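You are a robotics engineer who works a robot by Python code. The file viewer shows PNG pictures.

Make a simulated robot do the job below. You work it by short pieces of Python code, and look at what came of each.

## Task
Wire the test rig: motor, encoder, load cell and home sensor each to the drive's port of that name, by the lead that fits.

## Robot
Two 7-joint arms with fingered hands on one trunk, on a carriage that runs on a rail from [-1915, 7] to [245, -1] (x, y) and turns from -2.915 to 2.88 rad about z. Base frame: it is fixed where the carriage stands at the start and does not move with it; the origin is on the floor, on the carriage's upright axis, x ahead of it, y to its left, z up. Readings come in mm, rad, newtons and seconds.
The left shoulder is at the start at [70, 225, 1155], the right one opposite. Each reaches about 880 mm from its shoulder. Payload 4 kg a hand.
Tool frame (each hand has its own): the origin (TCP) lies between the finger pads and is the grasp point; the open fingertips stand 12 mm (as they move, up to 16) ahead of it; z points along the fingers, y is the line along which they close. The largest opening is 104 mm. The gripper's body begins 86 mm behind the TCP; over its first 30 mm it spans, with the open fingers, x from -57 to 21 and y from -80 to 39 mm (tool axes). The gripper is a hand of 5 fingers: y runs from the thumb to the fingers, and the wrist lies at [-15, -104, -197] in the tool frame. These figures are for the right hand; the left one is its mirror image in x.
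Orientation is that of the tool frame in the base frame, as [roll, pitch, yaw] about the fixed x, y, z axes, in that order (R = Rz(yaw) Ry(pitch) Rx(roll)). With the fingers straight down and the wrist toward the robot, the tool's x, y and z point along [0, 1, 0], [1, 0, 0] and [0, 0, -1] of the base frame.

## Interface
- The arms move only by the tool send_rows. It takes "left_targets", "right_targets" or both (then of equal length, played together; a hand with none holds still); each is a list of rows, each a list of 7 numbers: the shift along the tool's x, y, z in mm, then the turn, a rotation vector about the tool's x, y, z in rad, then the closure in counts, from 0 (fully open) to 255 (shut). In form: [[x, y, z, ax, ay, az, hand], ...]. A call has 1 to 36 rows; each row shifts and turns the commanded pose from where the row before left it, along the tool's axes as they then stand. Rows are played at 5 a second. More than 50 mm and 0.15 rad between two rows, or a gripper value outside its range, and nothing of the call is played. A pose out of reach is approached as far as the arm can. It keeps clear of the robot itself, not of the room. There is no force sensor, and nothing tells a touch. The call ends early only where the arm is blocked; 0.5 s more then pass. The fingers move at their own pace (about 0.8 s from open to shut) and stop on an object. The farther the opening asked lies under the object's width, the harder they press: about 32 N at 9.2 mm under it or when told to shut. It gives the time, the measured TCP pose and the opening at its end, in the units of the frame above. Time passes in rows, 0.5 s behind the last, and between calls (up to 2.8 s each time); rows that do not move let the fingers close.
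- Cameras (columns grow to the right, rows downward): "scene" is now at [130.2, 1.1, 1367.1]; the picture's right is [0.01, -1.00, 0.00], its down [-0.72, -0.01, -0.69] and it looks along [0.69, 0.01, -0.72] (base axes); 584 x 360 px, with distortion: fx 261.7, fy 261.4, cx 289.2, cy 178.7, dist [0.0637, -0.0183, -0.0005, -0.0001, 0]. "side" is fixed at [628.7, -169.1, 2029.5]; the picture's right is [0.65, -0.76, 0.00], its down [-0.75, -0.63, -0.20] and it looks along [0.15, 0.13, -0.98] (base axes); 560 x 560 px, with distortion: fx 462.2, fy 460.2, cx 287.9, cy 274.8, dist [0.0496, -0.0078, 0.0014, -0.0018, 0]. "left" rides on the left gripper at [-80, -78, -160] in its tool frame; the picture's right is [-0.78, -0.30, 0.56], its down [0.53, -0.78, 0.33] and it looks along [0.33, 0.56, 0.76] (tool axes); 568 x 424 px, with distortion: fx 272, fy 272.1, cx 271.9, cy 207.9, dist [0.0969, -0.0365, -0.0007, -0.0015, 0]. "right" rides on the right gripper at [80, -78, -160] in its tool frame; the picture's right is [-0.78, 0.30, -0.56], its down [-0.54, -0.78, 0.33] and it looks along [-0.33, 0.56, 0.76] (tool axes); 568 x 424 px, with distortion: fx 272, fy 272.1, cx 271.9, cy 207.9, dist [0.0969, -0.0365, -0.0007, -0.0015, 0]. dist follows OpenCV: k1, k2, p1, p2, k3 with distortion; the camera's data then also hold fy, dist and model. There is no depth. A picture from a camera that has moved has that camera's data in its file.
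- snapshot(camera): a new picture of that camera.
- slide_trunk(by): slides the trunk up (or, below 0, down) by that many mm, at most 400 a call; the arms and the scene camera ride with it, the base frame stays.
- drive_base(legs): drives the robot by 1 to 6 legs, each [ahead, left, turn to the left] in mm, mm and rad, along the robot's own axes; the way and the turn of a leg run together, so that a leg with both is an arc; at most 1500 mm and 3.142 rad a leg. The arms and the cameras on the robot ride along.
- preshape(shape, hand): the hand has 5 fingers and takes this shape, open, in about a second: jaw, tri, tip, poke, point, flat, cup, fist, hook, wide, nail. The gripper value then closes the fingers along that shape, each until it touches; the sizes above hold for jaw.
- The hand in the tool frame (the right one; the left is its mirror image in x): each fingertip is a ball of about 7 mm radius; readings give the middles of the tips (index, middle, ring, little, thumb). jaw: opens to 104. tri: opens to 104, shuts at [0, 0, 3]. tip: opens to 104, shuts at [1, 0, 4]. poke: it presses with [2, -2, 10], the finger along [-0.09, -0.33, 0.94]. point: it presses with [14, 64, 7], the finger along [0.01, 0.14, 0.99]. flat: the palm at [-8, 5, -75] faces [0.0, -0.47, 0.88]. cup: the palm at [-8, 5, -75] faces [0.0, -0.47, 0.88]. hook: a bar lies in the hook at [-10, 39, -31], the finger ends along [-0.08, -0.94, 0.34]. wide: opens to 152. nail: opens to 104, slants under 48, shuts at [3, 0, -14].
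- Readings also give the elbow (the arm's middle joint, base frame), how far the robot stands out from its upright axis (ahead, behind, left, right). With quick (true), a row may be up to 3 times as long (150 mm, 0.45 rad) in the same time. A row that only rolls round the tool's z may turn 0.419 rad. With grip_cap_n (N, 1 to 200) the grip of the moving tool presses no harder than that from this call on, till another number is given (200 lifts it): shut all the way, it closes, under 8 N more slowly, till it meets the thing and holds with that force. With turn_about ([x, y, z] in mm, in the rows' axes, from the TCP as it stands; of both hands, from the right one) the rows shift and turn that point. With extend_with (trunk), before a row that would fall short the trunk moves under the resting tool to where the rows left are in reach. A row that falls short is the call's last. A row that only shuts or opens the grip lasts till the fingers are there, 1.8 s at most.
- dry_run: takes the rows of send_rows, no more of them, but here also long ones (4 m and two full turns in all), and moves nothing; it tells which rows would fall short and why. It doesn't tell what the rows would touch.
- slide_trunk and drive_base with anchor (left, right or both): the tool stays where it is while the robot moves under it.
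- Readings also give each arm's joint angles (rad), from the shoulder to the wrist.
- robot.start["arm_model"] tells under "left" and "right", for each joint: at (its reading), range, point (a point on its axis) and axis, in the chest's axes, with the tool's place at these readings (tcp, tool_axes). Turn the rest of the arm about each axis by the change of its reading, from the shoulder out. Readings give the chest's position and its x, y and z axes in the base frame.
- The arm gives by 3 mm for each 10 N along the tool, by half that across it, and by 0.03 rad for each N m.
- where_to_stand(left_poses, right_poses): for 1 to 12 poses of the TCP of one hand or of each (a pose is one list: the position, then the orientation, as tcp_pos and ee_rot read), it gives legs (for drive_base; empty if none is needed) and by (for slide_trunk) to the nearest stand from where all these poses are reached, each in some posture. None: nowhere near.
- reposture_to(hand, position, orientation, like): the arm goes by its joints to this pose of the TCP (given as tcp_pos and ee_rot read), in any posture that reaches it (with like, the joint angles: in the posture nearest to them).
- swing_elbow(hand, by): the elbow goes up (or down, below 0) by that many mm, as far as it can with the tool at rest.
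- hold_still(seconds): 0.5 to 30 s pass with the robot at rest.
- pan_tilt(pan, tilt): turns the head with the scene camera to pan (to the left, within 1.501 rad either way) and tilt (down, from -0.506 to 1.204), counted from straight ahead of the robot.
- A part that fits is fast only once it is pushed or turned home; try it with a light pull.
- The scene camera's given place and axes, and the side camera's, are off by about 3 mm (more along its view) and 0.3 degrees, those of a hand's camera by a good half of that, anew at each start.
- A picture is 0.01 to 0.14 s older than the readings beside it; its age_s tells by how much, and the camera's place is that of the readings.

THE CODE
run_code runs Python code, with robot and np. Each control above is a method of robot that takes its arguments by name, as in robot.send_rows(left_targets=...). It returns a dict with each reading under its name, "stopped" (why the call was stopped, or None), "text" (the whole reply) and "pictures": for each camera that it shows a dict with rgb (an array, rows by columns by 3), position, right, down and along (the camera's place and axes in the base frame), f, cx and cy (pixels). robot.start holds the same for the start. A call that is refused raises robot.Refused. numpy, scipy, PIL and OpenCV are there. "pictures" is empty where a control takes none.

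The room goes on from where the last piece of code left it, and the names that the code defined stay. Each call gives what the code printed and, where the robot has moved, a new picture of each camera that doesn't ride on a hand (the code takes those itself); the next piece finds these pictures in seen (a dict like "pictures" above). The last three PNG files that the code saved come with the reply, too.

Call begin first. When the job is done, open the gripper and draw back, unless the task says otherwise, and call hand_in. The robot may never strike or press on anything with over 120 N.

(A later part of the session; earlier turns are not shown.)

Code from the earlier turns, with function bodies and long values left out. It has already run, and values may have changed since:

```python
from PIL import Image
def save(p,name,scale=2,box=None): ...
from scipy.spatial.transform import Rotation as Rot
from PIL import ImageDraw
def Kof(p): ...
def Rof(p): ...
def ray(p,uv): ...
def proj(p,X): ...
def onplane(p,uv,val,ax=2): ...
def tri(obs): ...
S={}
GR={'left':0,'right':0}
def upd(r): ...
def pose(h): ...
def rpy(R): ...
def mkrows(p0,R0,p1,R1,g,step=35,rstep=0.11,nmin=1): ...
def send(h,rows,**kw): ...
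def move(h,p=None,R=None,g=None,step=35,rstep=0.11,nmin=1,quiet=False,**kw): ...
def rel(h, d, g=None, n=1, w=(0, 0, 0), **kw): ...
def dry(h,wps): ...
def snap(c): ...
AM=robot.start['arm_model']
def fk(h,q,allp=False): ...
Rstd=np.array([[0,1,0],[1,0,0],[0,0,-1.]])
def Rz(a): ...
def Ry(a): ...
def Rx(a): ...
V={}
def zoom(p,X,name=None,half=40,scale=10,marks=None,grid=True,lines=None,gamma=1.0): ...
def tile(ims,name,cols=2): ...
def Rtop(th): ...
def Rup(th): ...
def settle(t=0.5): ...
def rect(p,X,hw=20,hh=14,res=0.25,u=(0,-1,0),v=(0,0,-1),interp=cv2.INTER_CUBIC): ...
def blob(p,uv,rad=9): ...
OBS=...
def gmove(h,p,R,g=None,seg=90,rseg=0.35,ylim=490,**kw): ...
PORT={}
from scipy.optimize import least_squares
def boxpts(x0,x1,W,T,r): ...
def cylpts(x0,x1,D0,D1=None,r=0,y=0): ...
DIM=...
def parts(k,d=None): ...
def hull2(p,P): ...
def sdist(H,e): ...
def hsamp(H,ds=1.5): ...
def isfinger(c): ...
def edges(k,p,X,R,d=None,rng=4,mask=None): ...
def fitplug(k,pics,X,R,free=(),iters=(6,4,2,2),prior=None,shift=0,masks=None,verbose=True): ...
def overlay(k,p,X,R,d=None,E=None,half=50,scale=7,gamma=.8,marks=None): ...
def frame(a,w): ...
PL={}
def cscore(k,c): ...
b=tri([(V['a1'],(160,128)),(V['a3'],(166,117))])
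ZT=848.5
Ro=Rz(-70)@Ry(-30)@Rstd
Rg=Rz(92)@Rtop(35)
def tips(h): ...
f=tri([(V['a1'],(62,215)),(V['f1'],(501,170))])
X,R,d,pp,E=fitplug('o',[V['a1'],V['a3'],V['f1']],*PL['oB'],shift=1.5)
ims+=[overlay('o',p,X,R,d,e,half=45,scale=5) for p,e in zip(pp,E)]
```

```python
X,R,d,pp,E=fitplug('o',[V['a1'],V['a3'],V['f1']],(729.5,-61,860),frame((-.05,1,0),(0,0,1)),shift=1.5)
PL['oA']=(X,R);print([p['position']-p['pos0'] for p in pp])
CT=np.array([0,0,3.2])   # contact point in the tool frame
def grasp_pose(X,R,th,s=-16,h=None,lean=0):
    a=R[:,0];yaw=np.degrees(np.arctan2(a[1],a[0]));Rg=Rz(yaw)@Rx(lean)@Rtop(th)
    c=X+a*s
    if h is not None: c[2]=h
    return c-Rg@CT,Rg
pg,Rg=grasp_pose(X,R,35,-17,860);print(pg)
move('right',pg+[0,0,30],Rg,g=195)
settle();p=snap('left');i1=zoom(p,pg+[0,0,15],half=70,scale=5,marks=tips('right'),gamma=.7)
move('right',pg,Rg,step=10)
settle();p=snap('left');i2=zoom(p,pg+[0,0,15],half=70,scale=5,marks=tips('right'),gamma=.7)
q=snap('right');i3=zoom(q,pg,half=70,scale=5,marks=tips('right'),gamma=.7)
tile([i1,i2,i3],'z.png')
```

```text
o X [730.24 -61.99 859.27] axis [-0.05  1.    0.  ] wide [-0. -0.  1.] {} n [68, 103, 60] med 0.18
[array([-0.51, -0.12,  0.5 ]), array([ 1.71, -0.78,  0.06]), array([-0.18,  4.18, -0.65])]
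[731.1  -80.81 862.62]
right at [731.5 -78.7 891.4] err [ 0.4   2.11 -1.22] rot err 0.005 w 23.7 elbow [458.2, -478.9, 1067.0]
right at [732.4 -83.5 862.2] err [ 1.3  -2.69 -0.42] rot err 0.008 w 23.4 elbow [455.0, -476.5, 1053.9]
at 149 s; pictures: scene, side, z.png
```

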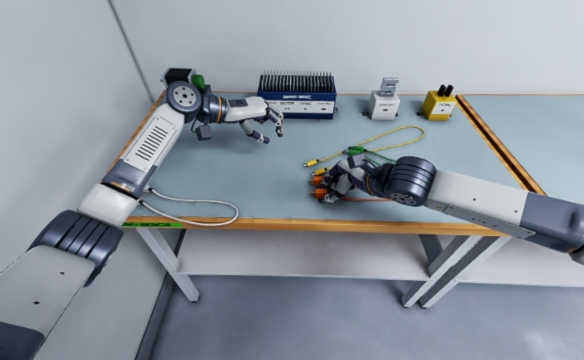

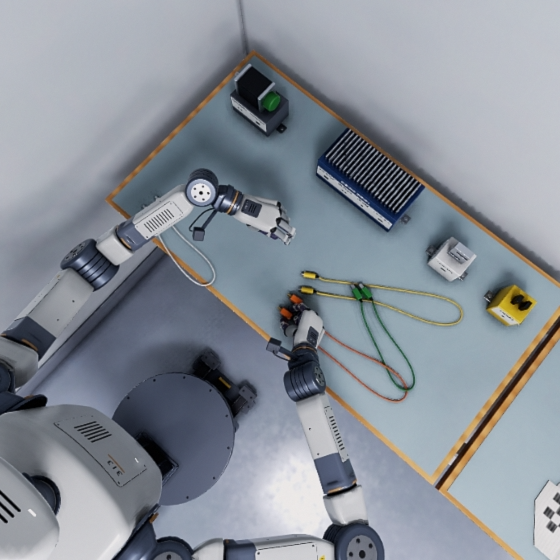

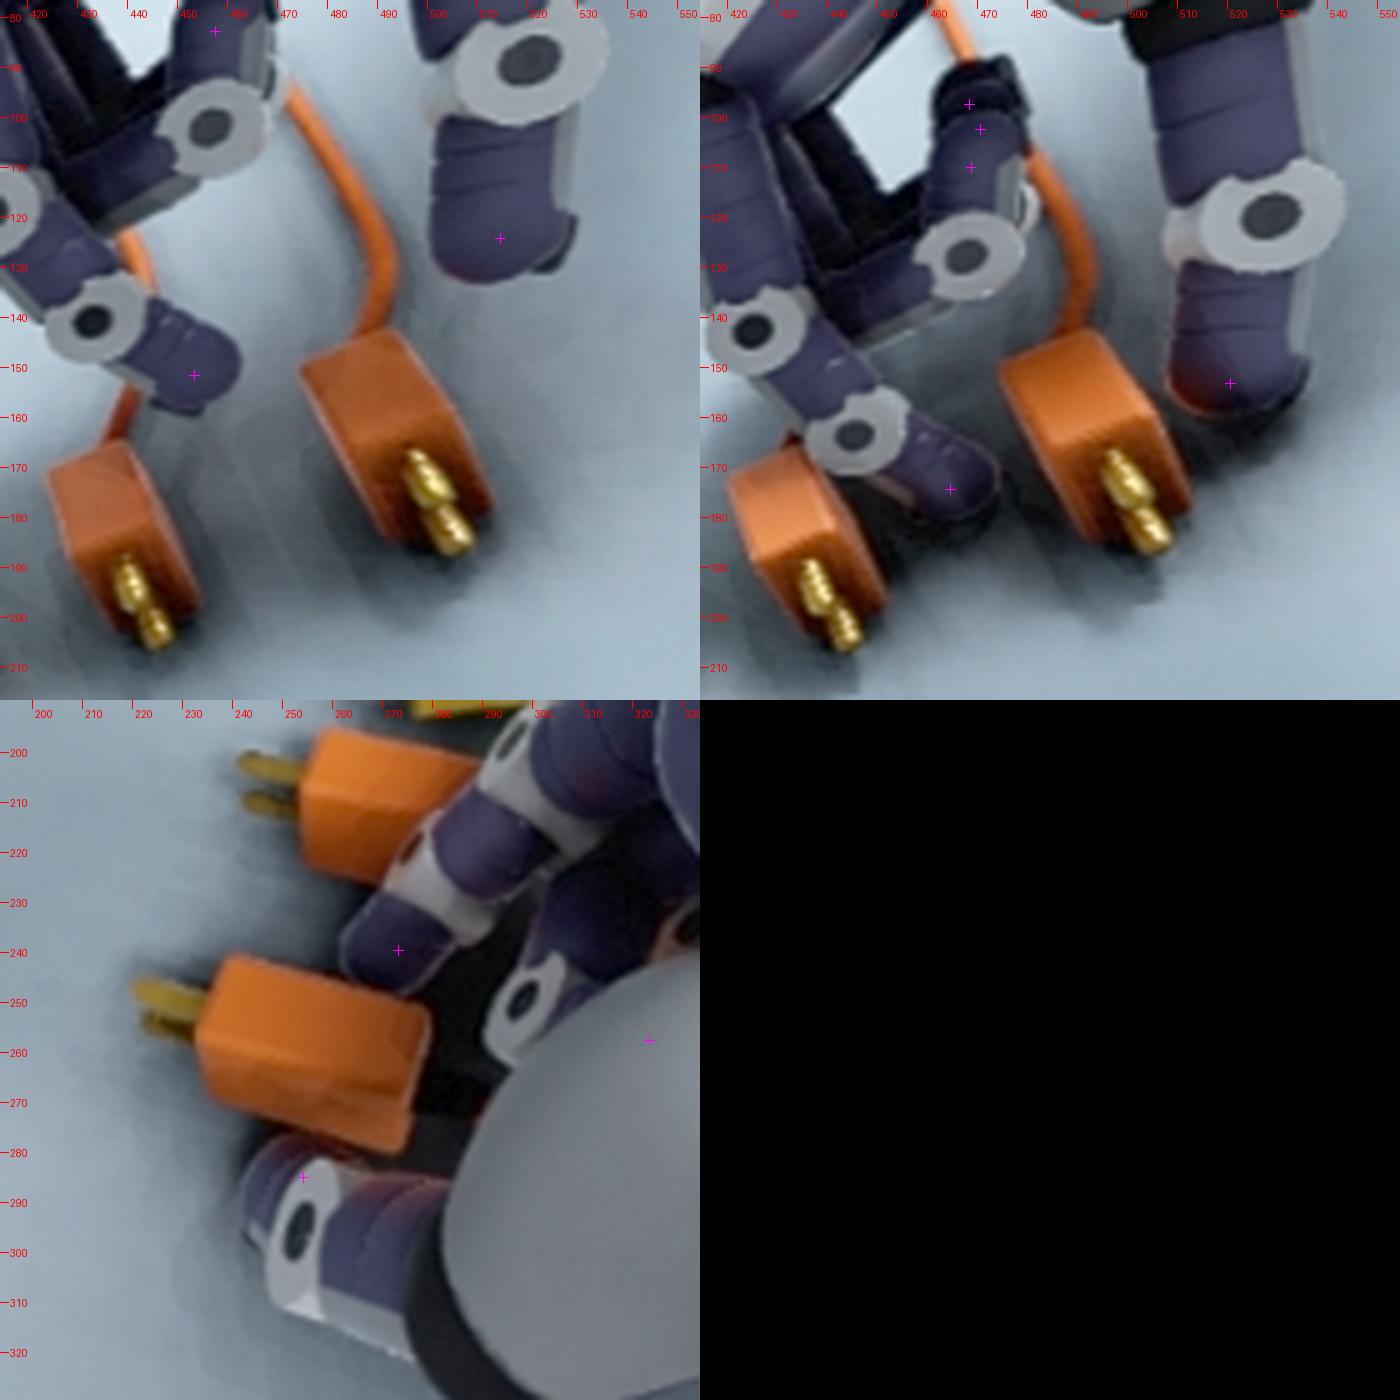

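```python
CMD={};NC={}
def meas(h):
    p,R=pose(h);pf,Rf=fk(h,S[h+'_joint angles']);C=np.array(S['chest axes']).T
    return p,R
def resync(h=None):
    for k in([h] if h else['left','right']): CMD[k]=pose(k);NC[k]=1
def send(h,rows,free=True,**kw):
    for i in range(0,len(rows),36):
        r=upd(robot.send_rows(**{h+'_targets':rows[i:i+36]},**kw))
        p,R=CMD[h]
        for q in rows[i:i+36]:
            p=p+R@np.array(q[:3]);R=R@Rot.from_rotvec(q[3:6]).as_matrix()
        CMD[h]=(p,R)
        if r.get('stopped') or 'short' in r['text']:
            print(r['text']);resync(h);break
    GR[h]=rows[-1][6]
    if free:
        p,R=CMD[h];pm,Rm=pose(h);NC[h]=min(NC[h]+1,5);a=1/NC[h]
        if np.linalg.norm(pm-p)>6: print('!! off the aim by',pm-p)
        else: CMD[h]=(p+a*(pm-p),R@Rot.from_rotvec(a*Rot.from_matrix(R.T@Rm).as_rotvec()).as_matrix())
    return r
def move(h,p=None,R=None,g=None,step=35,rstep=0.11,nmin=1,quiet=False,**kw):
    p0,R0=CMD[h]
    p=p0 if p is None else np.array(p,float); R=R0 if R is None else R
    g=GR[h] if g is None else g
    r=send(h,mkrows(p0,R0,p,R,g,step,rstep,nmin),**kw)
    p1,R1=pose(h)
    if not quiet: print(h,'at',p1,'err',p1-p,'rot err %.3f'%np.linalg.norm(Rot.from_matrix(R1.T@R).as_rotvec()),'w',S[h+'_width'],'elbow',S[h+'_elbow'])
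    return r
def rel(h,d,g=None,n=1,**kw):
    return move(h,CMD[h][0]+np.array(d,float),None,g,nmin=n,**kw)
def grip(h,g,n=3,**kw):
    r=send(h,[[0,0,0,0,0,0,float(g)]]*n,free=False,**kw);print(h,'width',S[h+'_width'],'tips',S[h+'_fingertips'][0],S[h+'_fingertips'][1],S[h+'_fingertips'][4]);return r
def drive(legs,**kw):
    r=upd(robot.drive_base(legs=legs,**kw));settle();resync();print(S['robot x, y, heading'],S['stands out']);return r
resync()
rel('right',(-1,2.5,0))
def both(X,half=60,scale=6,name='z.png',h='right'):
    settle();p=snap('left');q=snap('right')
    ims=[zoom(c,X,half=half,scale=scale,marks=tips(h),gamma=.7) for c in(p,q)]
    if name: tile(ims,name)
    return p,q,ims
grip('right',255,grip_cap_n=12)
p,q,i1=both(pg,name=None)
grip('right',255,grip_cap_n=200)
p,q,i2=both(pg,name=None)
tile(i1+i2,'z.png')
```

```text
right at [732.7 -81.  862.8] err [1.6 0.  0.8] rot err 0.000 w 24.7 elbow [455.0, -474.2, 1052.6]
right width 10.6 tips [0.7, 9.4, 4.0] [-9.0, -3.2, -56.0] [0.8, -15.3, 2.0]
right width 8.7 tips [0.7, 9.0, 4.1] [-8.3, -2.1, -57.8] [1.0, -13.4, 3.5]
at 153 s; pictures: scene, side, z.png
```

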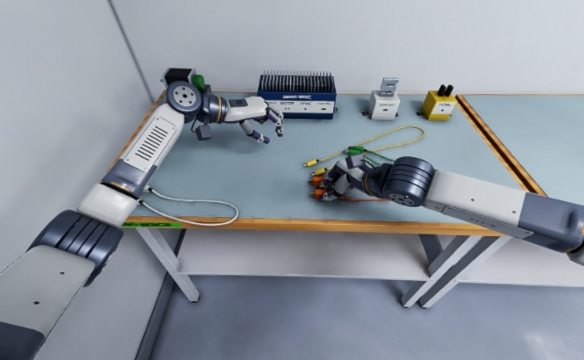

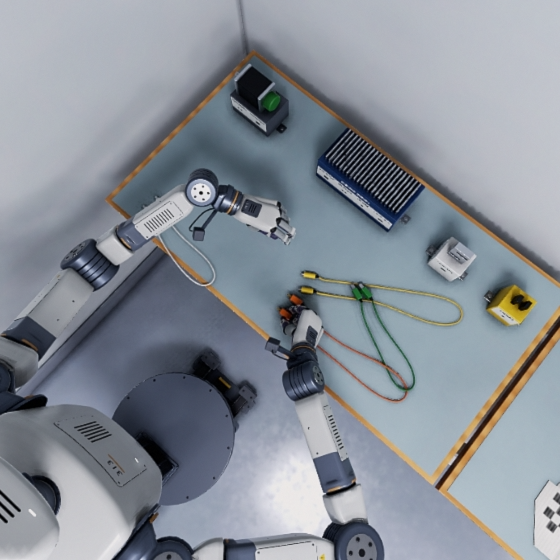

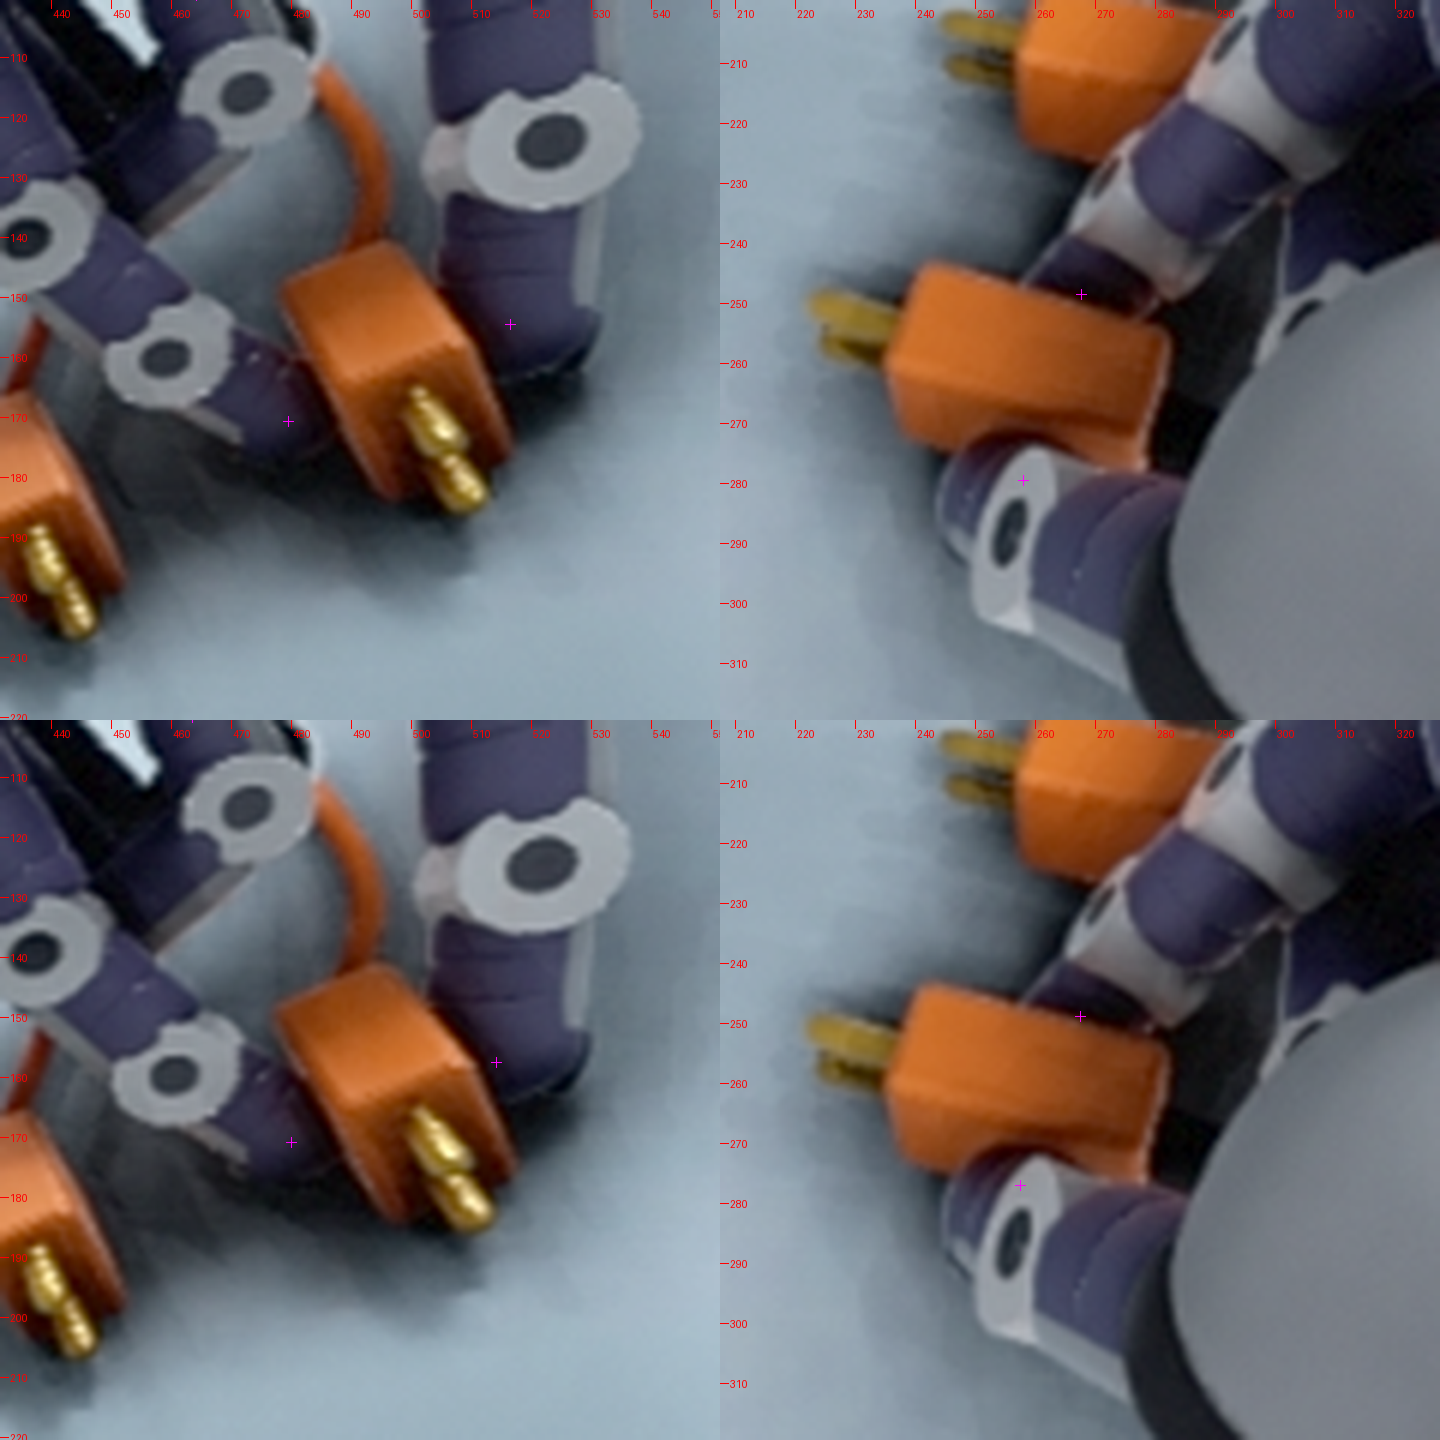

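```python
def tool_from_cam(q,h):
    Rc=Rof(q);return None
X,R=PL['oA'];pt,Rt=CMD['right'];IH=(Rt.T@(X+[-2,0,0]-pt),Rt.T@R)
rel('right',(0,0,25),step=8)
rel('right',(15,0,25),step=15)
def inhand(k,h='right',extra=(),show='z.png',iters=(6,4,2,2),pics=None):
    global IH
    settle();pics=pics or [snap('left'),snap('right')]
    pt,Rt=CMD[h];X,R=pt+Rt@IH[0],Rt@IH[1]
    X,R,d,pp,E=fitplug(k,pics,X,R,shift=1.0,iters=iters,free=extra)
    IH=(Rt.T@(X-pt),Rt.T@R);print('in hand',IH[0],'axis',IH[1][:,0],'wide',IH[1][:,1],'shifts',[p['position']-p['pos0'] for p in pp])
    ims=[overlay(k,p,X,R,d,e,half=55,scale=6) for p,e in zip(pp,E)]
    if show: tile(ims,show)
    return X,R,pp,ims
X,R,pp,i1=inhand('o',show=None);print(S['right_fingertips'])
V['g0'],V['g1']=pp
gmove('right',(790,-80,935),Rz(45)@Rx(45)@Rtop(35))
gmove('right',(790,-70,935),Rz(45)@Rup(35))
X,R,pp,i2=inhand('o',show=None);print(S['right_fingertips'],S['right_joint angles'])
V['g2'],V['g3']=pp
tile(i1+i2,'z.png');save(V['g2'],'z2.png',2)
```

```text
right at [731.4 -79.5 887.3] err [-0.5  1.5 -0.1] rot err 0.000 w 8.5 elbow [459.1, -475.0, 1063.6]
right at [745.4 -80.5 910.9] err [-1.33  0.   -1.47] rot err 0.000 w 8.5 elbow [464.3, -478.8, 1083.7]
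o X [740.56 -65.32 908.98] axis [-0.09  1.    0.02] wide [-0.01 -0.02  1.  ] {} n [58, 38] med 0.18
in hand [10.96 -5.13 11.27] axis [ 0.83 -0.04  0.55] wide [ 0.55 -0.   -0.83] shifts [array([-0.59,  3.48, -0.18]), array([ 0.59, -3.67,  0.18])]
[[0.7, 9.0, 4.1], [-8.3, -2.1, -57.8], [-24.8, -3.5, -65.2], [-37.1, -4.5, -70.5], [1.0, -13.4, 3.5]]
right at [789.7 -80.2 935.1] err [-0.3 -0.2  0.1] rot err 0.004 w 8.2 elbow [508.5, -429.7, 1086.9]
right at [790.6 -70.1 934.8] err [ 0.6 -0.1 -0.2] rot err 0.001 w 8.1 elbow [515.1, -393.4, 1032.8]
o X [801.65 -54.92 939.21] axis [0.67 0.74 0.03] wide [ 0.74 -0.67 -0.05] {} n [32, 42] med 0.26
in hand [13.98 -4.25 12.86] axis [ 0.79 -0.03  0.61] wide [ 0.61  0.05 -0.79] shifts [array([-0.03,  1.82,  0.07]), array([ 0.03, -1.82, -0.07])]
[[0.7, 9.0, 4.1], [-8.3, -2.1, -57.8], [-24.8, -3.5, -65.2], [-37.1, -4.5, -70.5], [1.0, -13.4, 3.5]] [1.122, 0.569, -1.075, 1.133, -1.114, 1.374, -1.358]
at 164 s; pictures: scene, side, z.png, z2.png
```

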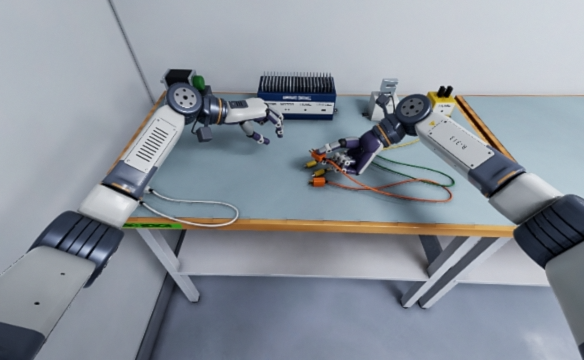

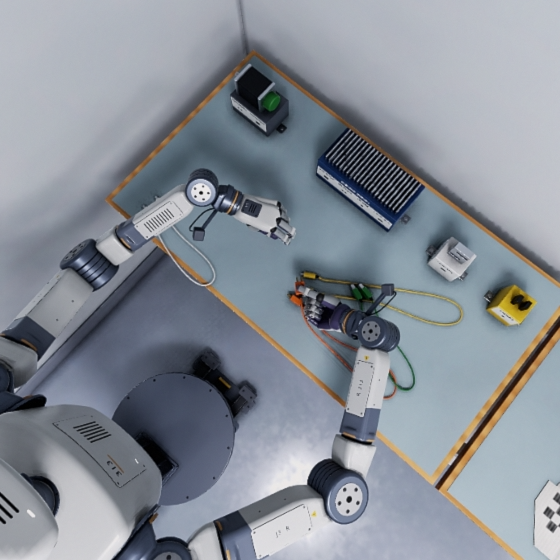

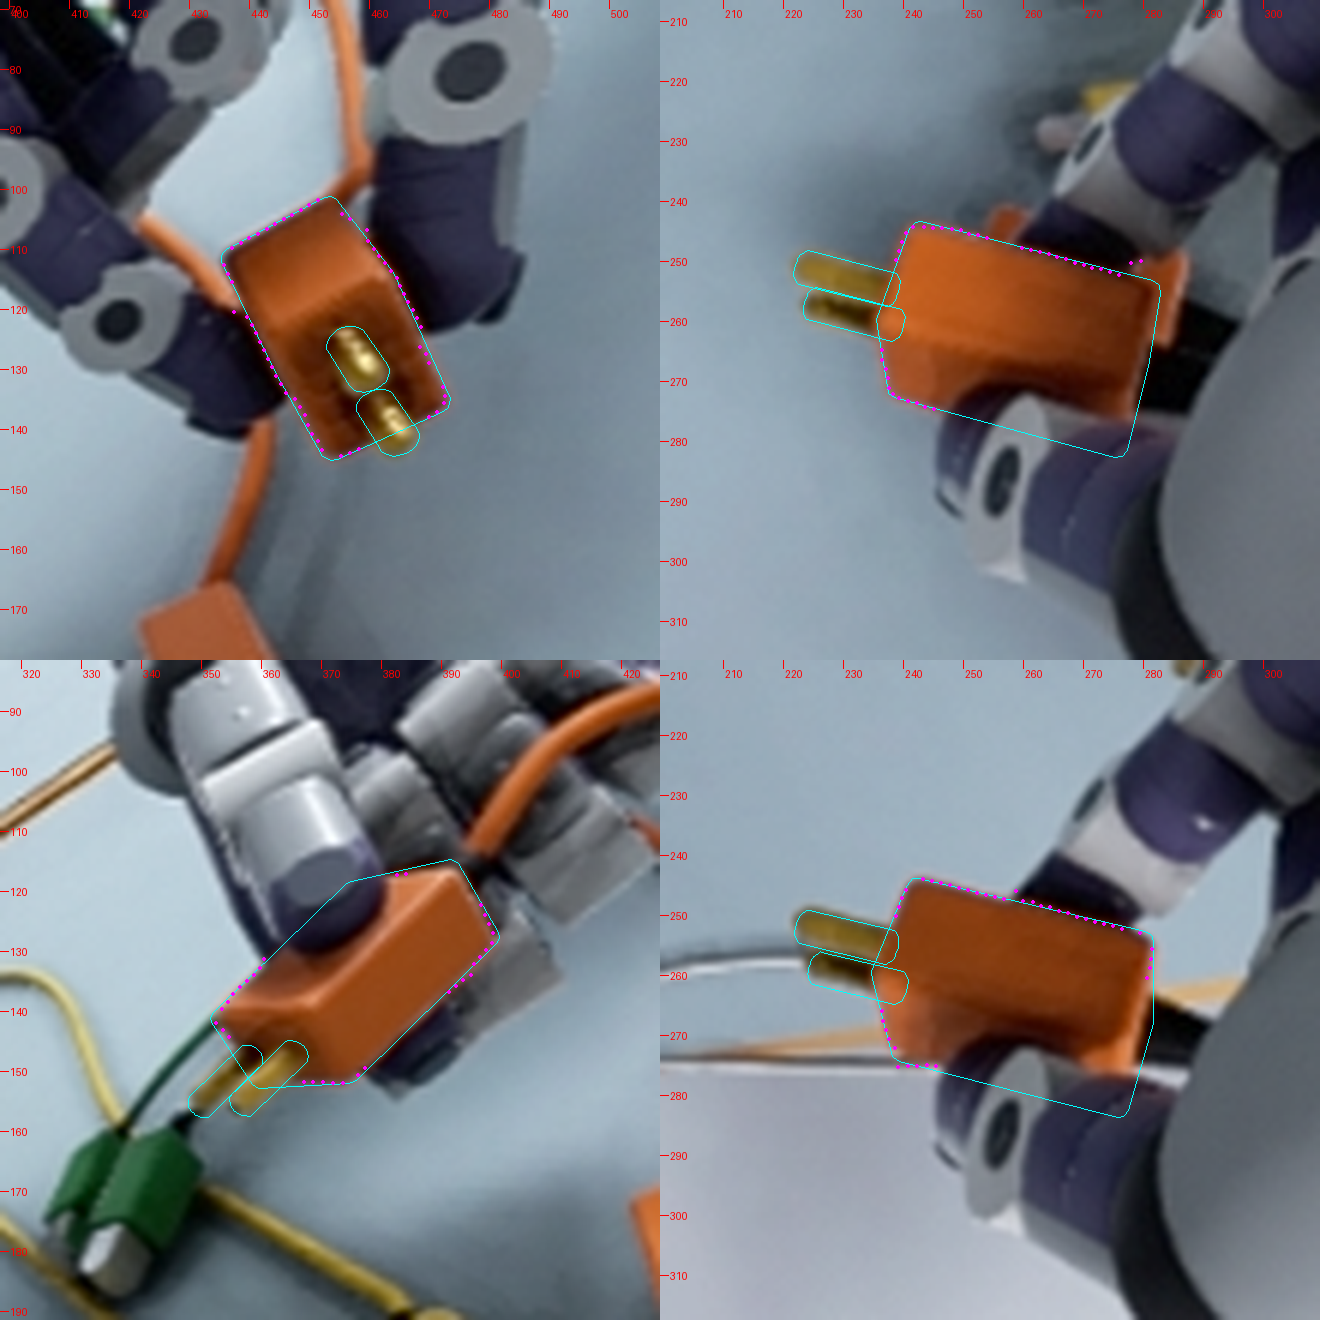

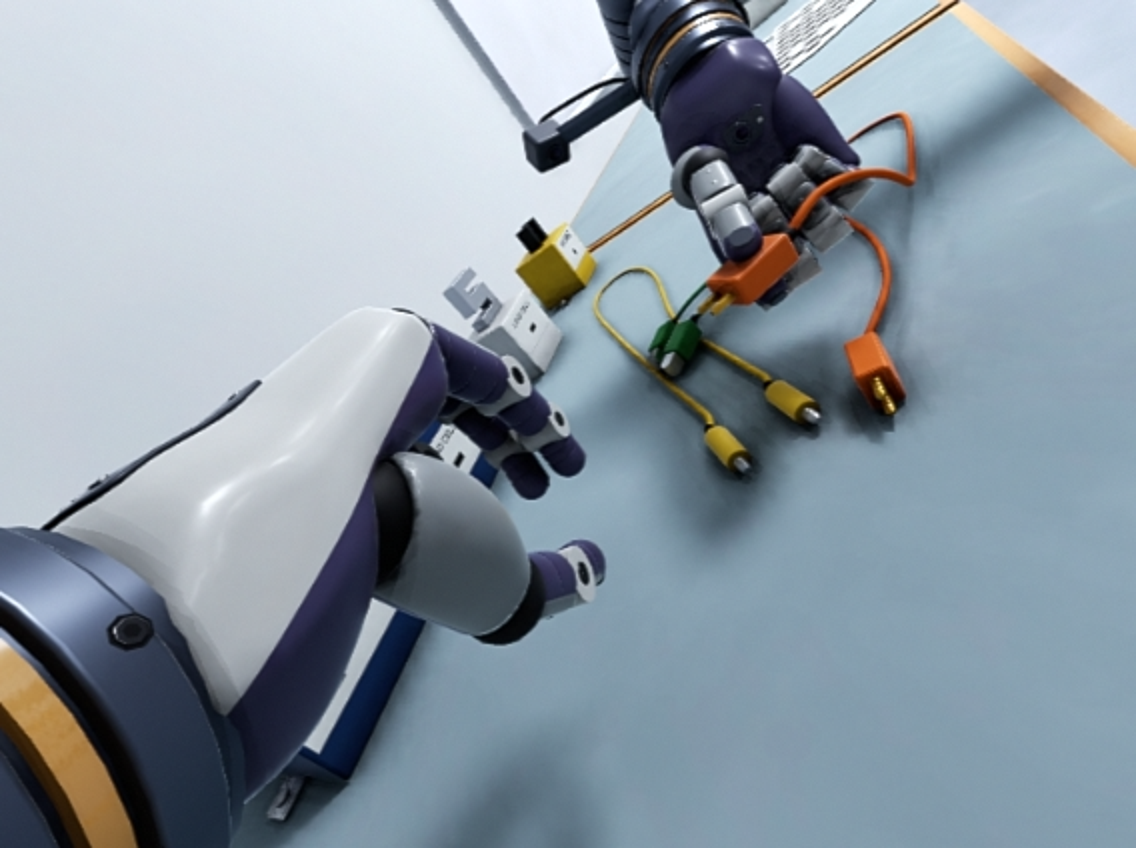

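```python
def fitplug(k,pics,X,R,free=(),iters=(6,4,2,2),prior=None,shift=1.2,masks=None,verbose=True,bias=.25):
    d=dict(DIM[k]);X=np.array(X,float);pics=[dict(p) for p in pics];n=len(pics)
    base=[np.array(p.get('pos0',p['position'])) for p in pics]
    for p,b in zip(pics,base): p['pos0']=b;p['position']=b
    sh=np.zeros((n,3));X0,R0=X.copy(),R.copy()
    for rng in iters:
        E=[edges(k,p,X,R,d,rng,None if masks is None else masks[i]) for i,p in enumerate(pics)]
        nf=len(free)
        def un(z):
            dd=dict(d)
            for i,f in enumerate(free): dd[f]=d[f]+z[6+i]
            return X+z[:3],R@Rot.from_rotvec(z[3:6]/20).as_matrix(),dd,z[6+nf:6+nf+3*n].reshape(-1,3),z[6+nf+3*n:]
        def res(z):
            Xn,Rn,dd,s_,bi=un(z);P=Xn+parts(k,dd)[0]@Rn.T
            o=[(Xn-X0)/10,Rot.from_matrix(R0.T@Rn).as_rotvec()/.25,s_.ravel()/shift,bi/bias,z[6:6+nf]/5]
            for i,(p,e) in enumerate(zip(pics,E)):
                if len(e):
                    r_=(sdist(hull2(dict(p,position=base[i]+s_[i]),P),e)-bi[i])/.3
                    o.append(np.sign(r_)*np.sqrt(2*np.log1p(r_**2/2))*.5 if rng<=2 else np.sign(r_)*np.sqrt(2*(np.sqrt(1+r_**2)-1))*.5)
            if prior: o.append(prior(Xn,Rn))
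            return np.concatenate(o)
        z0=np.zeros(6+nf+4*n);z0[6+nf:6+nf+3*n]=sh.ravel()
        s=least_squares(res,z0,max_nfev=40)
        X,R,d,sh,bi=un(s.x)
        for i,p in enumerate(pics): p['position']=base[i]+sh[i]
    if verbose: print(k,'X',X,'axis',R[:,0],'wide',R[:,1],{f:round(float(d[f]),1) for f in free},'n',[len(e) for e in E],'bias',bi)
    return X,R,d,pics,E
X,R,pp,i2=inhand('o',show=None)
Rp=Rz(85)@Rtop(35)
gmove('right',(750,-60,930),Rz(65)@Rx(45)@Rtop(35))
gmove('right',(722,-50,900),Rp)
X,R,pp,i1=inhand('o',show=None)
c=X-R[:,0]*15;print('plug middle',c)
rel('right',(0,0,ZT+11.5-c[2]),step=8,free=False)
grip('right',195)
settle();p=snap('left');q=snap('right')
X,R,d,pp,E=fitplug('o',[p,q],X+[0,0,ZT+11-c[2]],R);PL['oA']=(X,R)
pg,Rg=grasp_pose(X,R,35,-17,860,lean=-14)
move('right',pg,Rg,step=3,rstep=.05)
p,q,i1=both(pg,name=None)
grip('right',255,grip_cap_n=12);grip('right',255,grip_cap_n=200)
pt,Rt=CMD['right'];IH=(Rt.T@(X-pt),Rt.T@R);print('expected',IH[0],IH[1][:,0],IH[1][:,1])
rel('right',(0,0,30),step=8)
X,R,pp,i2=inhand('o',show=None)
tile(i1+i2,'z.png')
```

```text
o X [801.91 -54.42 939.55] axis [0.67 0.74 0.03] wide [ 0.74 -0.67 -0.03] {} n [38, 45] bias [-0.33 -0.17]
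in hand [14.32 -4.59 13.32] axis [ 0.79 -0.03  0.61] wide [ 0.61  0.03 -0.79] shifts [array([ 0.43,  0.73, -0.18]), array([-0.44, -0.74,  0.18])]
right at [750.2 -60.  930.4] err [0.2 0.  0.4] rot err 0.004 w 7.9 elbow [511.5, -420.8, 1076.1]
right at [722.5 -50.  898.5] err [ 0.5  0.  -1.5] rot err 0.004 w 7.8 elbow [475.3, -459.7, 1055.4]
o X [719.46 -32.66 898.87] axis [0.02 1.   0.04] wide [-0.02 -0.04  1.  ] {} n [89, 43] bias [-0.45 -0.22]
in hand [13.49 -4.13 10.45] axis [ 0.84 -0.07  0.54] wide [ 0.54 -0.02 -0.84] shifts [array([-0.81,  1.34, -0.66]), array([ 0.81, -1.32,  0.64])]
plug middle [719.18 -47.65 898.23]
right at [722.3 -49.6 862.1] err [0.2  0.4  0.63] rot err 0.005 w 7.8 elbow [468.6, -456.0, 1034.3]
right width 25.9 tips [-0.2, 19.1, 3.9] [-8.9, -4.5, -47.7] [-0.3, -19.3, 2.0]
o X [720.4  -31.81 861.22] axis [0.05 1.   0.01] wide [ 0.   -0.01  1.  ] {} n [70, 68] bias [ 0.07 -0.1 ]
right at [717.9 -50.7 865.7] err [-0.95 -0.11  3.16] rot err 0.006 w 25.9 elbow [396.7, -431.2, 930.3]
right width 12.9 tips [2.5, 11.3, 2.6] [-8.4, -3.1, -56.2] [3.6, -12.3, 2.6]
right width 9.3 tips [0.8, 11.1, 4.3] [-8.8, -1.7, -58.6] [3.3, -11.1, 1.9]
expected [14.24  0.33 12.55] [0.83 0.   0.56] [ 0.55  0.24 -0.8 ]
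right at [719.2 -51.6 893.6] err [ 0.54 -0.99  0.43] rot err 0.005 w 11.2 elbow [408.2, -432.5, 939.5]
o X [718.82 -32.85 889.4 ] axis [0.05 1.   0.01] wide [-0.1  -0.01  0.99] {} n [82, 40] bias [-0.63 -0.47]
in hand [12.66 -1.75 13.2 ] axis [0.82 0.   0.57] wide [ 0.56  0.14 -0.82] shifts [array([ 0.1 ,  1.38, -0.61]), array([-0.08, -1.37,  0.63])]
at 182 s; pictures: scene, side, z.png
```

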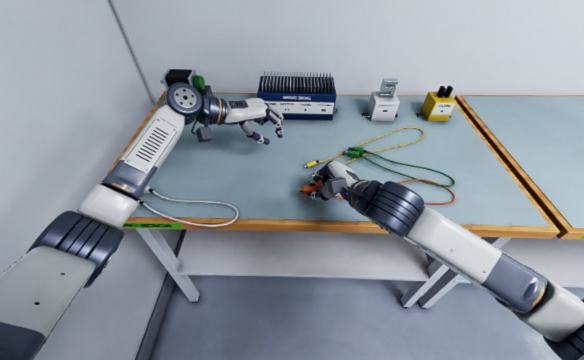

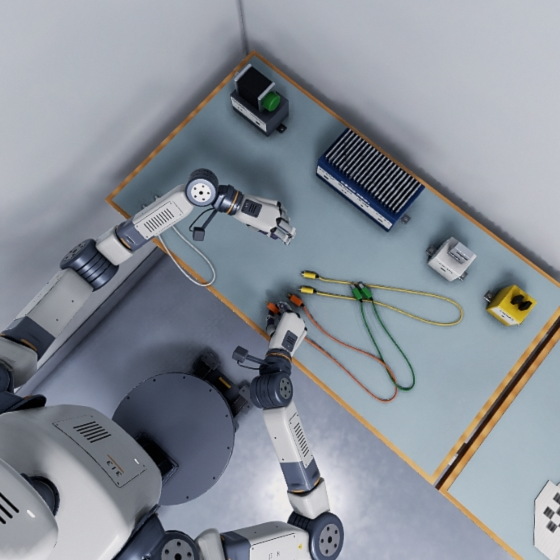

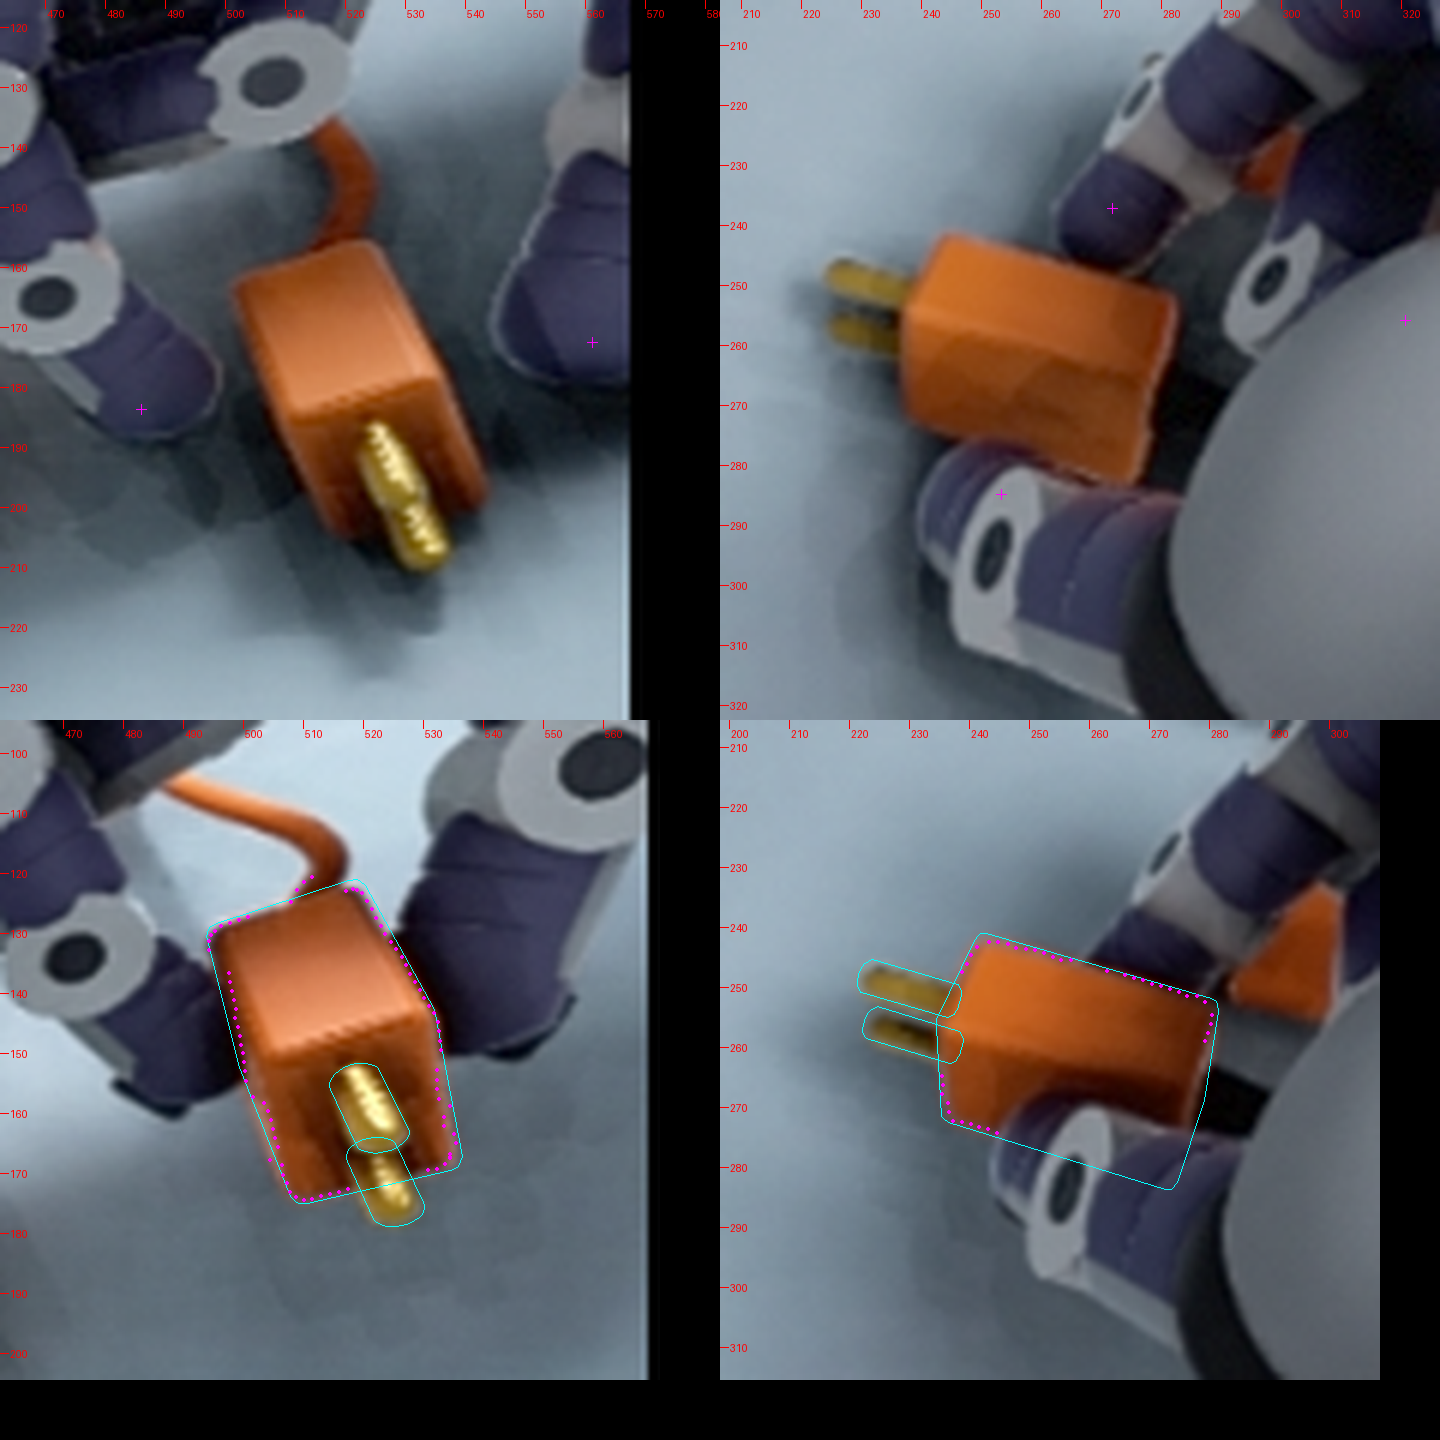

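```python
q0=snap('right');p0=snap('left')
settle(20)
q1=snap('right');p1=snap('left');print(S['right_fingertips'],S['right_width'])
X,R,pp,i2=inhand('o',show=None)
tile([zoom(c,X-R[:,0]*10,half=45,scale=7,gamma=.7) for c in(p0,p1,q0,q1)],'z.png')
print(S['right_joint angles'],S['right_elbow'])
```

```text
[[0.8, 11.1, 4.2], [-9.1, -2.3, -59.1], [-25.5, -3.9, -65.8], [-37.4, -5.5, -71.2], [1.8, -11.4, 1.7]] 11.5
o X [719.18 -32.88 889.88] axis [0.05 1.   0.02] wide [-0.08 -0.02  1.  ] {} n [87, 40] bias [-0.62 -0.44]
in hand [12.86 -1.28 12.88] axis [0.83 0.01 0.56] wide [ 0.55  0.17 -0.82] shifts [array([ 0.08,  1.38, -0.58]), array([-0.09, -1.38,  0.58])]
[0.599, 0.7, -0.88, 2.108, -2.803, 0.958, -1.782] [404.6, -432.9, 937.8]
at 203 s; pictures: scene, side, z.png
```

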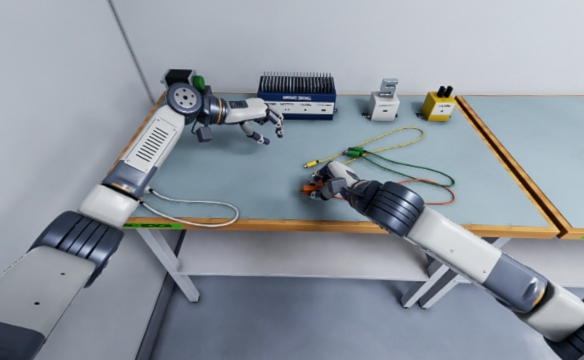

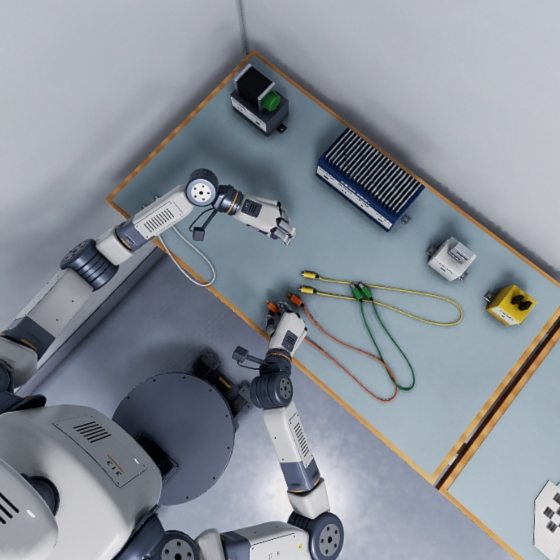

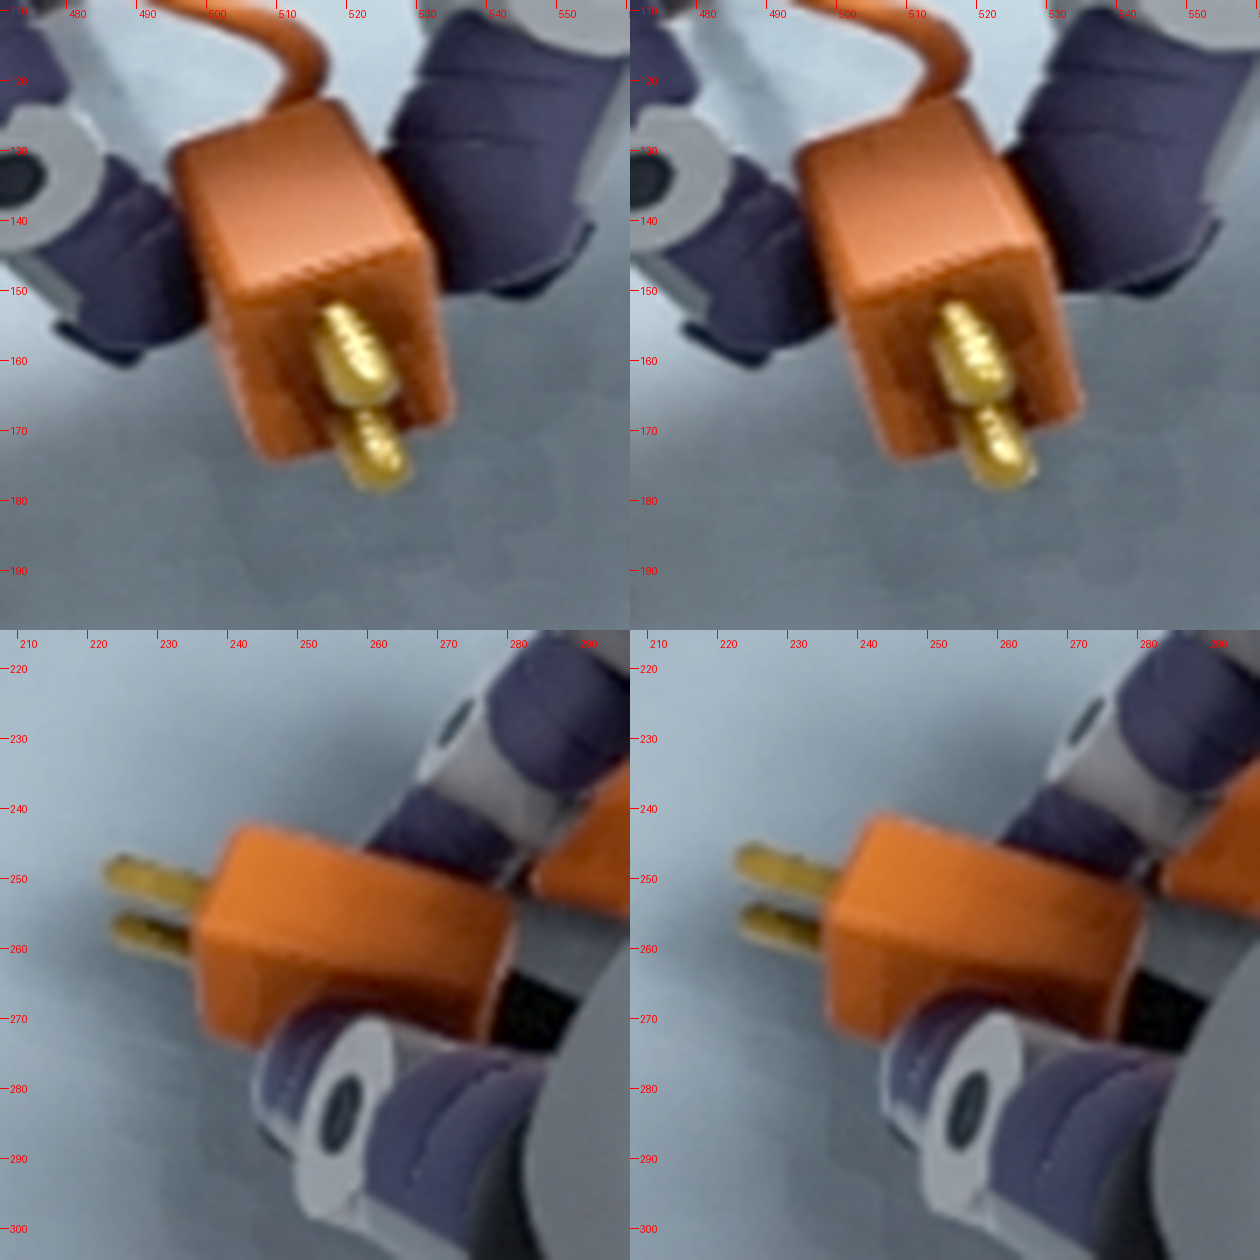

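```python
def gmove(h,p,R=None,g=None,seg=70,rseg=0.3,ylim=455,**kw):
    p0,R0=CMD[h];p=np.array(p,float);R=R0 if R is None else R
    r=robot.dry_run(**{h+'_targets':mkrows(p0,R0,p,R,GR[h],150,0.45)})
    if 'every row' not in r['text']: print('NOT IN REACH',r['text']);raise RuntimeError('reach')
    w=Rot.from_matrix(R0.T@R).as_rotvec()
    n=int(max(1,np.ceil(np.linalg.norm(p-p0)/seg),np.ceil(np.linalg.norm(w)/rseg)))
    for i in range(1,n+1):
        r=move(h,p0+(p-p0)*i/n,R0@Rot.from_rotvec(w*i/n).as_matrix(),g,quiet=i<n,**kw)
        if r.get('stopped'): raise RuntimeError('stopped')
        e=S[h+'_elbow']
        if h=='left' and e[1]>ylim: raise RuntimeError('elbow near wall %s'%e)
        if e[0]>545 and e[2]<965: raise RuntimeError('elbow low %s'%e)
    return True
def RtopL(th):
    t=np.radians(th);return np.array([[-np.cos(t),0,-np.sin(t)],[0,1,0],[np.sin(t),0,-np.cos(t)]]).T
def elbow(h,by): upd(robot.swing_elbow(hand=h,by=by));print(h,S[h+'_elbow'],S[h+'_joint angles'])
resync('left')
gmove('right',(740,-50,950),Rz(60)@Rx(30)@Rtop(35))
elbow('right',100)
gmove('left',(880,200,1010),Rz(-10)@Ry(-30)@Rstd)
print(S['left_joint angles'])
dry('left',[((910,400,990),RtopL(45))])
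dry('left',[((910,400,990),Rz(45)@Ry(-15)@Rstd)])
```

```text
right at [739.8 -49.2 950.2] err [-0.2  0.8  0.2] rot err 0.003 w 11.5 elbow [494.3, -363.9, 967.1]
right [510.9, -423.2, 1068.1] [1.234, 0.674, -1.192, 1.859, -2.016, 1.332, -1.161]
left at [ 879.7  200.5 1010.6] err [-0.3  0.5  0.6] rot err 0.003 w 22.2 elbow [466.8, 398.5, 962.7]
[0.801, 0.559, -0.499, 1.752, 0.445, -1.082, 0.431]
every row is in reach
left fingertips at the last pose, as now bent (base frame): [[919.0, 417.0, 992.0], [906.0, 417.0, 980.0], [853.0, 392.0, 1010.0], [840.0, 390.0, 1007.0], [912.0, 379.0, 987.0]]
every row is in reach
left fingertips at the last pose, as now bent (base frame): [[929.0, 406.0, 990.0], [916.0, 419.0, 990.0], [877.0, 402.0, 1040.0], [867.0, 407.0, 1046.0], [896.0, 386.0, 981.0]]
at 212 s; pictures: scene, side
```

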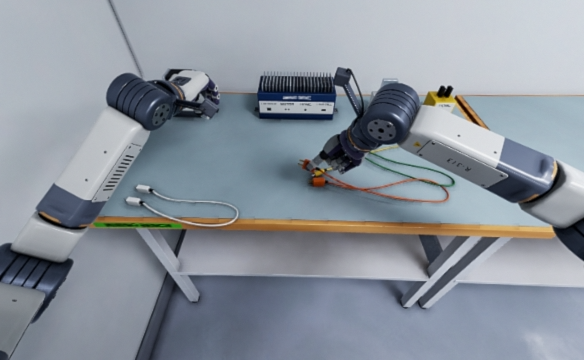

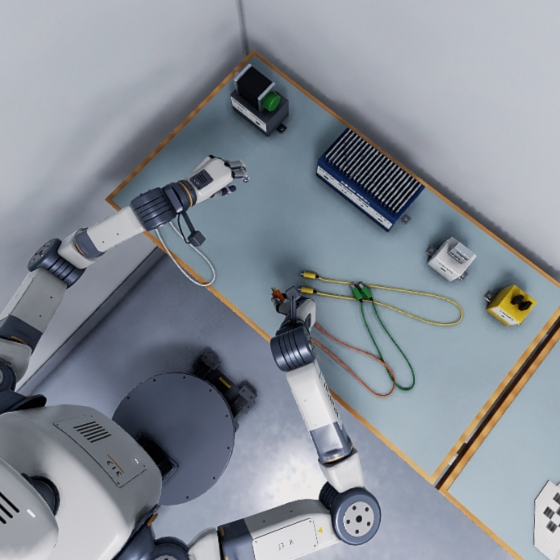

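```python
def ik(h,p,R,base=None,q0=None,ez=None):
    # base = (x, heading deg, chest z)
    if base is None: c=np.array(S['chest position']);C=np.array(S['chest axes']).T
    else: c=np.array([base[0],0,base[2]]);C=Rz(base[1])
    q0=np.array(S[h+'_joint angles'] if q0 is None else q0);lo,hi=np.array(AM[h]['range']).T
    def res(q):
        pp,RR,pts=fk(h,q,True)
        o=[c+C@pp-p,200*Rot.from_matrix(R.T@C@RR).as_rotvec(),.2*(q-q0)]
        if ez is not None: o.append([.03*((c+C@pts[3])[2]-ez)])
        return np.concatenate(o)
    s=least_squares(res,np.clip(q0,lo+.03,hi-.03),bounds=(lo+.02,hi-.02))
    pts=[c+C@a for a in fk(h,s.x,True)[2]]
    return s.x,np.linalg.norm(s.fun[:6]),pts[3],pts[5]
AX=Rz(-0.43)@np.array([1.,0,0]);AY=Rz(-0.43)@np.array([0,1.,0]);AZ=np.array([0,0,1.])
PORT['mM']=(PORT['mM1']+PORT['mM2'])/2;PORT['dM']=(PORT['dM1']+PORT['dM2'])/2
def target(port,gap,wide=-1):
    R=frame(AX,wide*AY);X=np.array(PORT[port] if isinstance(port,str) else port)-AX*gap
    Rt=R@IH[1].T;return X-Rt@IH[0],Rt
pt,Rt=target('mM',-4);print(pt,Rt.T)
for hd in(35,40,45,50):
    print(hd,ik('right',pt,Rt,(242,hd,1155),q0=[1.2,.3,-1.3,1,-2,.7,0],ez=1080))
    print('  L',ik('left',np.array((910,434,981)),RtopL(45),(242,hd,1155),ez=1080))
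```

```text
[1058.13  374.23  890.4 ] [[ 0.83 -0.55  0.1 ]
 [ 0.01 -0.17 -0.99]
 [ 0.56  0.82 -0.13]]
35 (array([ 1.34,  0.21, -1.5 ,  0.51, -1.74,  0.59, -0.08]), np.float64(0.0005639520312079062), array([ 726.34,    2.58, 1079.65]), array([ 933.8 ,  239.17, 1018.21]))
  L (array([ 1.33,  0.02, -1.25,  0.98,  0.31, -1.27,  2.23]), np.float64(0.0007331197384317003), array([ 449.63,  403.99, 1079.45]), array([ 759.97,  329.44, 1109.79]))
40 (array([ 1.33,  0.42, -1.51,  0.74, -1.88,  0.6 ,  0.11]), np.float64(0.00014101534067234754), array([ 754.31,  -19.24, 1079.81]), array([ 933.8 ,  239.18, 1018.22]))
  L (array([ 1.32, -0.15, -1.19,  0.82,  0.25, -1.2 ,  2.16]), np.float64(0.0007527015815796322), array([ 443.9 ,  373.78, 1079.44]), array([ 759.97,  329.44, 1109.79]))
45 (array([ 1.31,  0.59, -1.49,  0.9 , -1.98,  0.62,  0.23]), np.float64(0.00017533337965445743), array([ 773.45,  -31.52, 1079.85]), array([ 933.81,  239.18, 1018.23]))
  L (array([ 1.29, -0.35, -1.01,  0.62,  0.1 , -1.1 ,  2.04]), np.float64(0.0007665815170054669), array([ 440.82,  331.67, 1079.49]), array([ 759.98,  329.44, 1109.8 ]))
50 (array([ 1.27,  0.75, -1.45,  1.03, -2.04,  0.64,  0.32]), np.float64(0.0002670444485499086), array([ 787.48,  -39.34, 1079.87]), array([ 933.81,  239.18, 1018.23]))
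  L (array([ 1.47, -0.38, -1.56,  0.57,  0.6 , -0.96,  2.23]), np.float64(13.29421342864491), array([ 422.87,  339.85, 1124.79]), array([ 742.87,  334.04, 1105.97]))
at 212 s; pictures: none, as the robot has not moved
```

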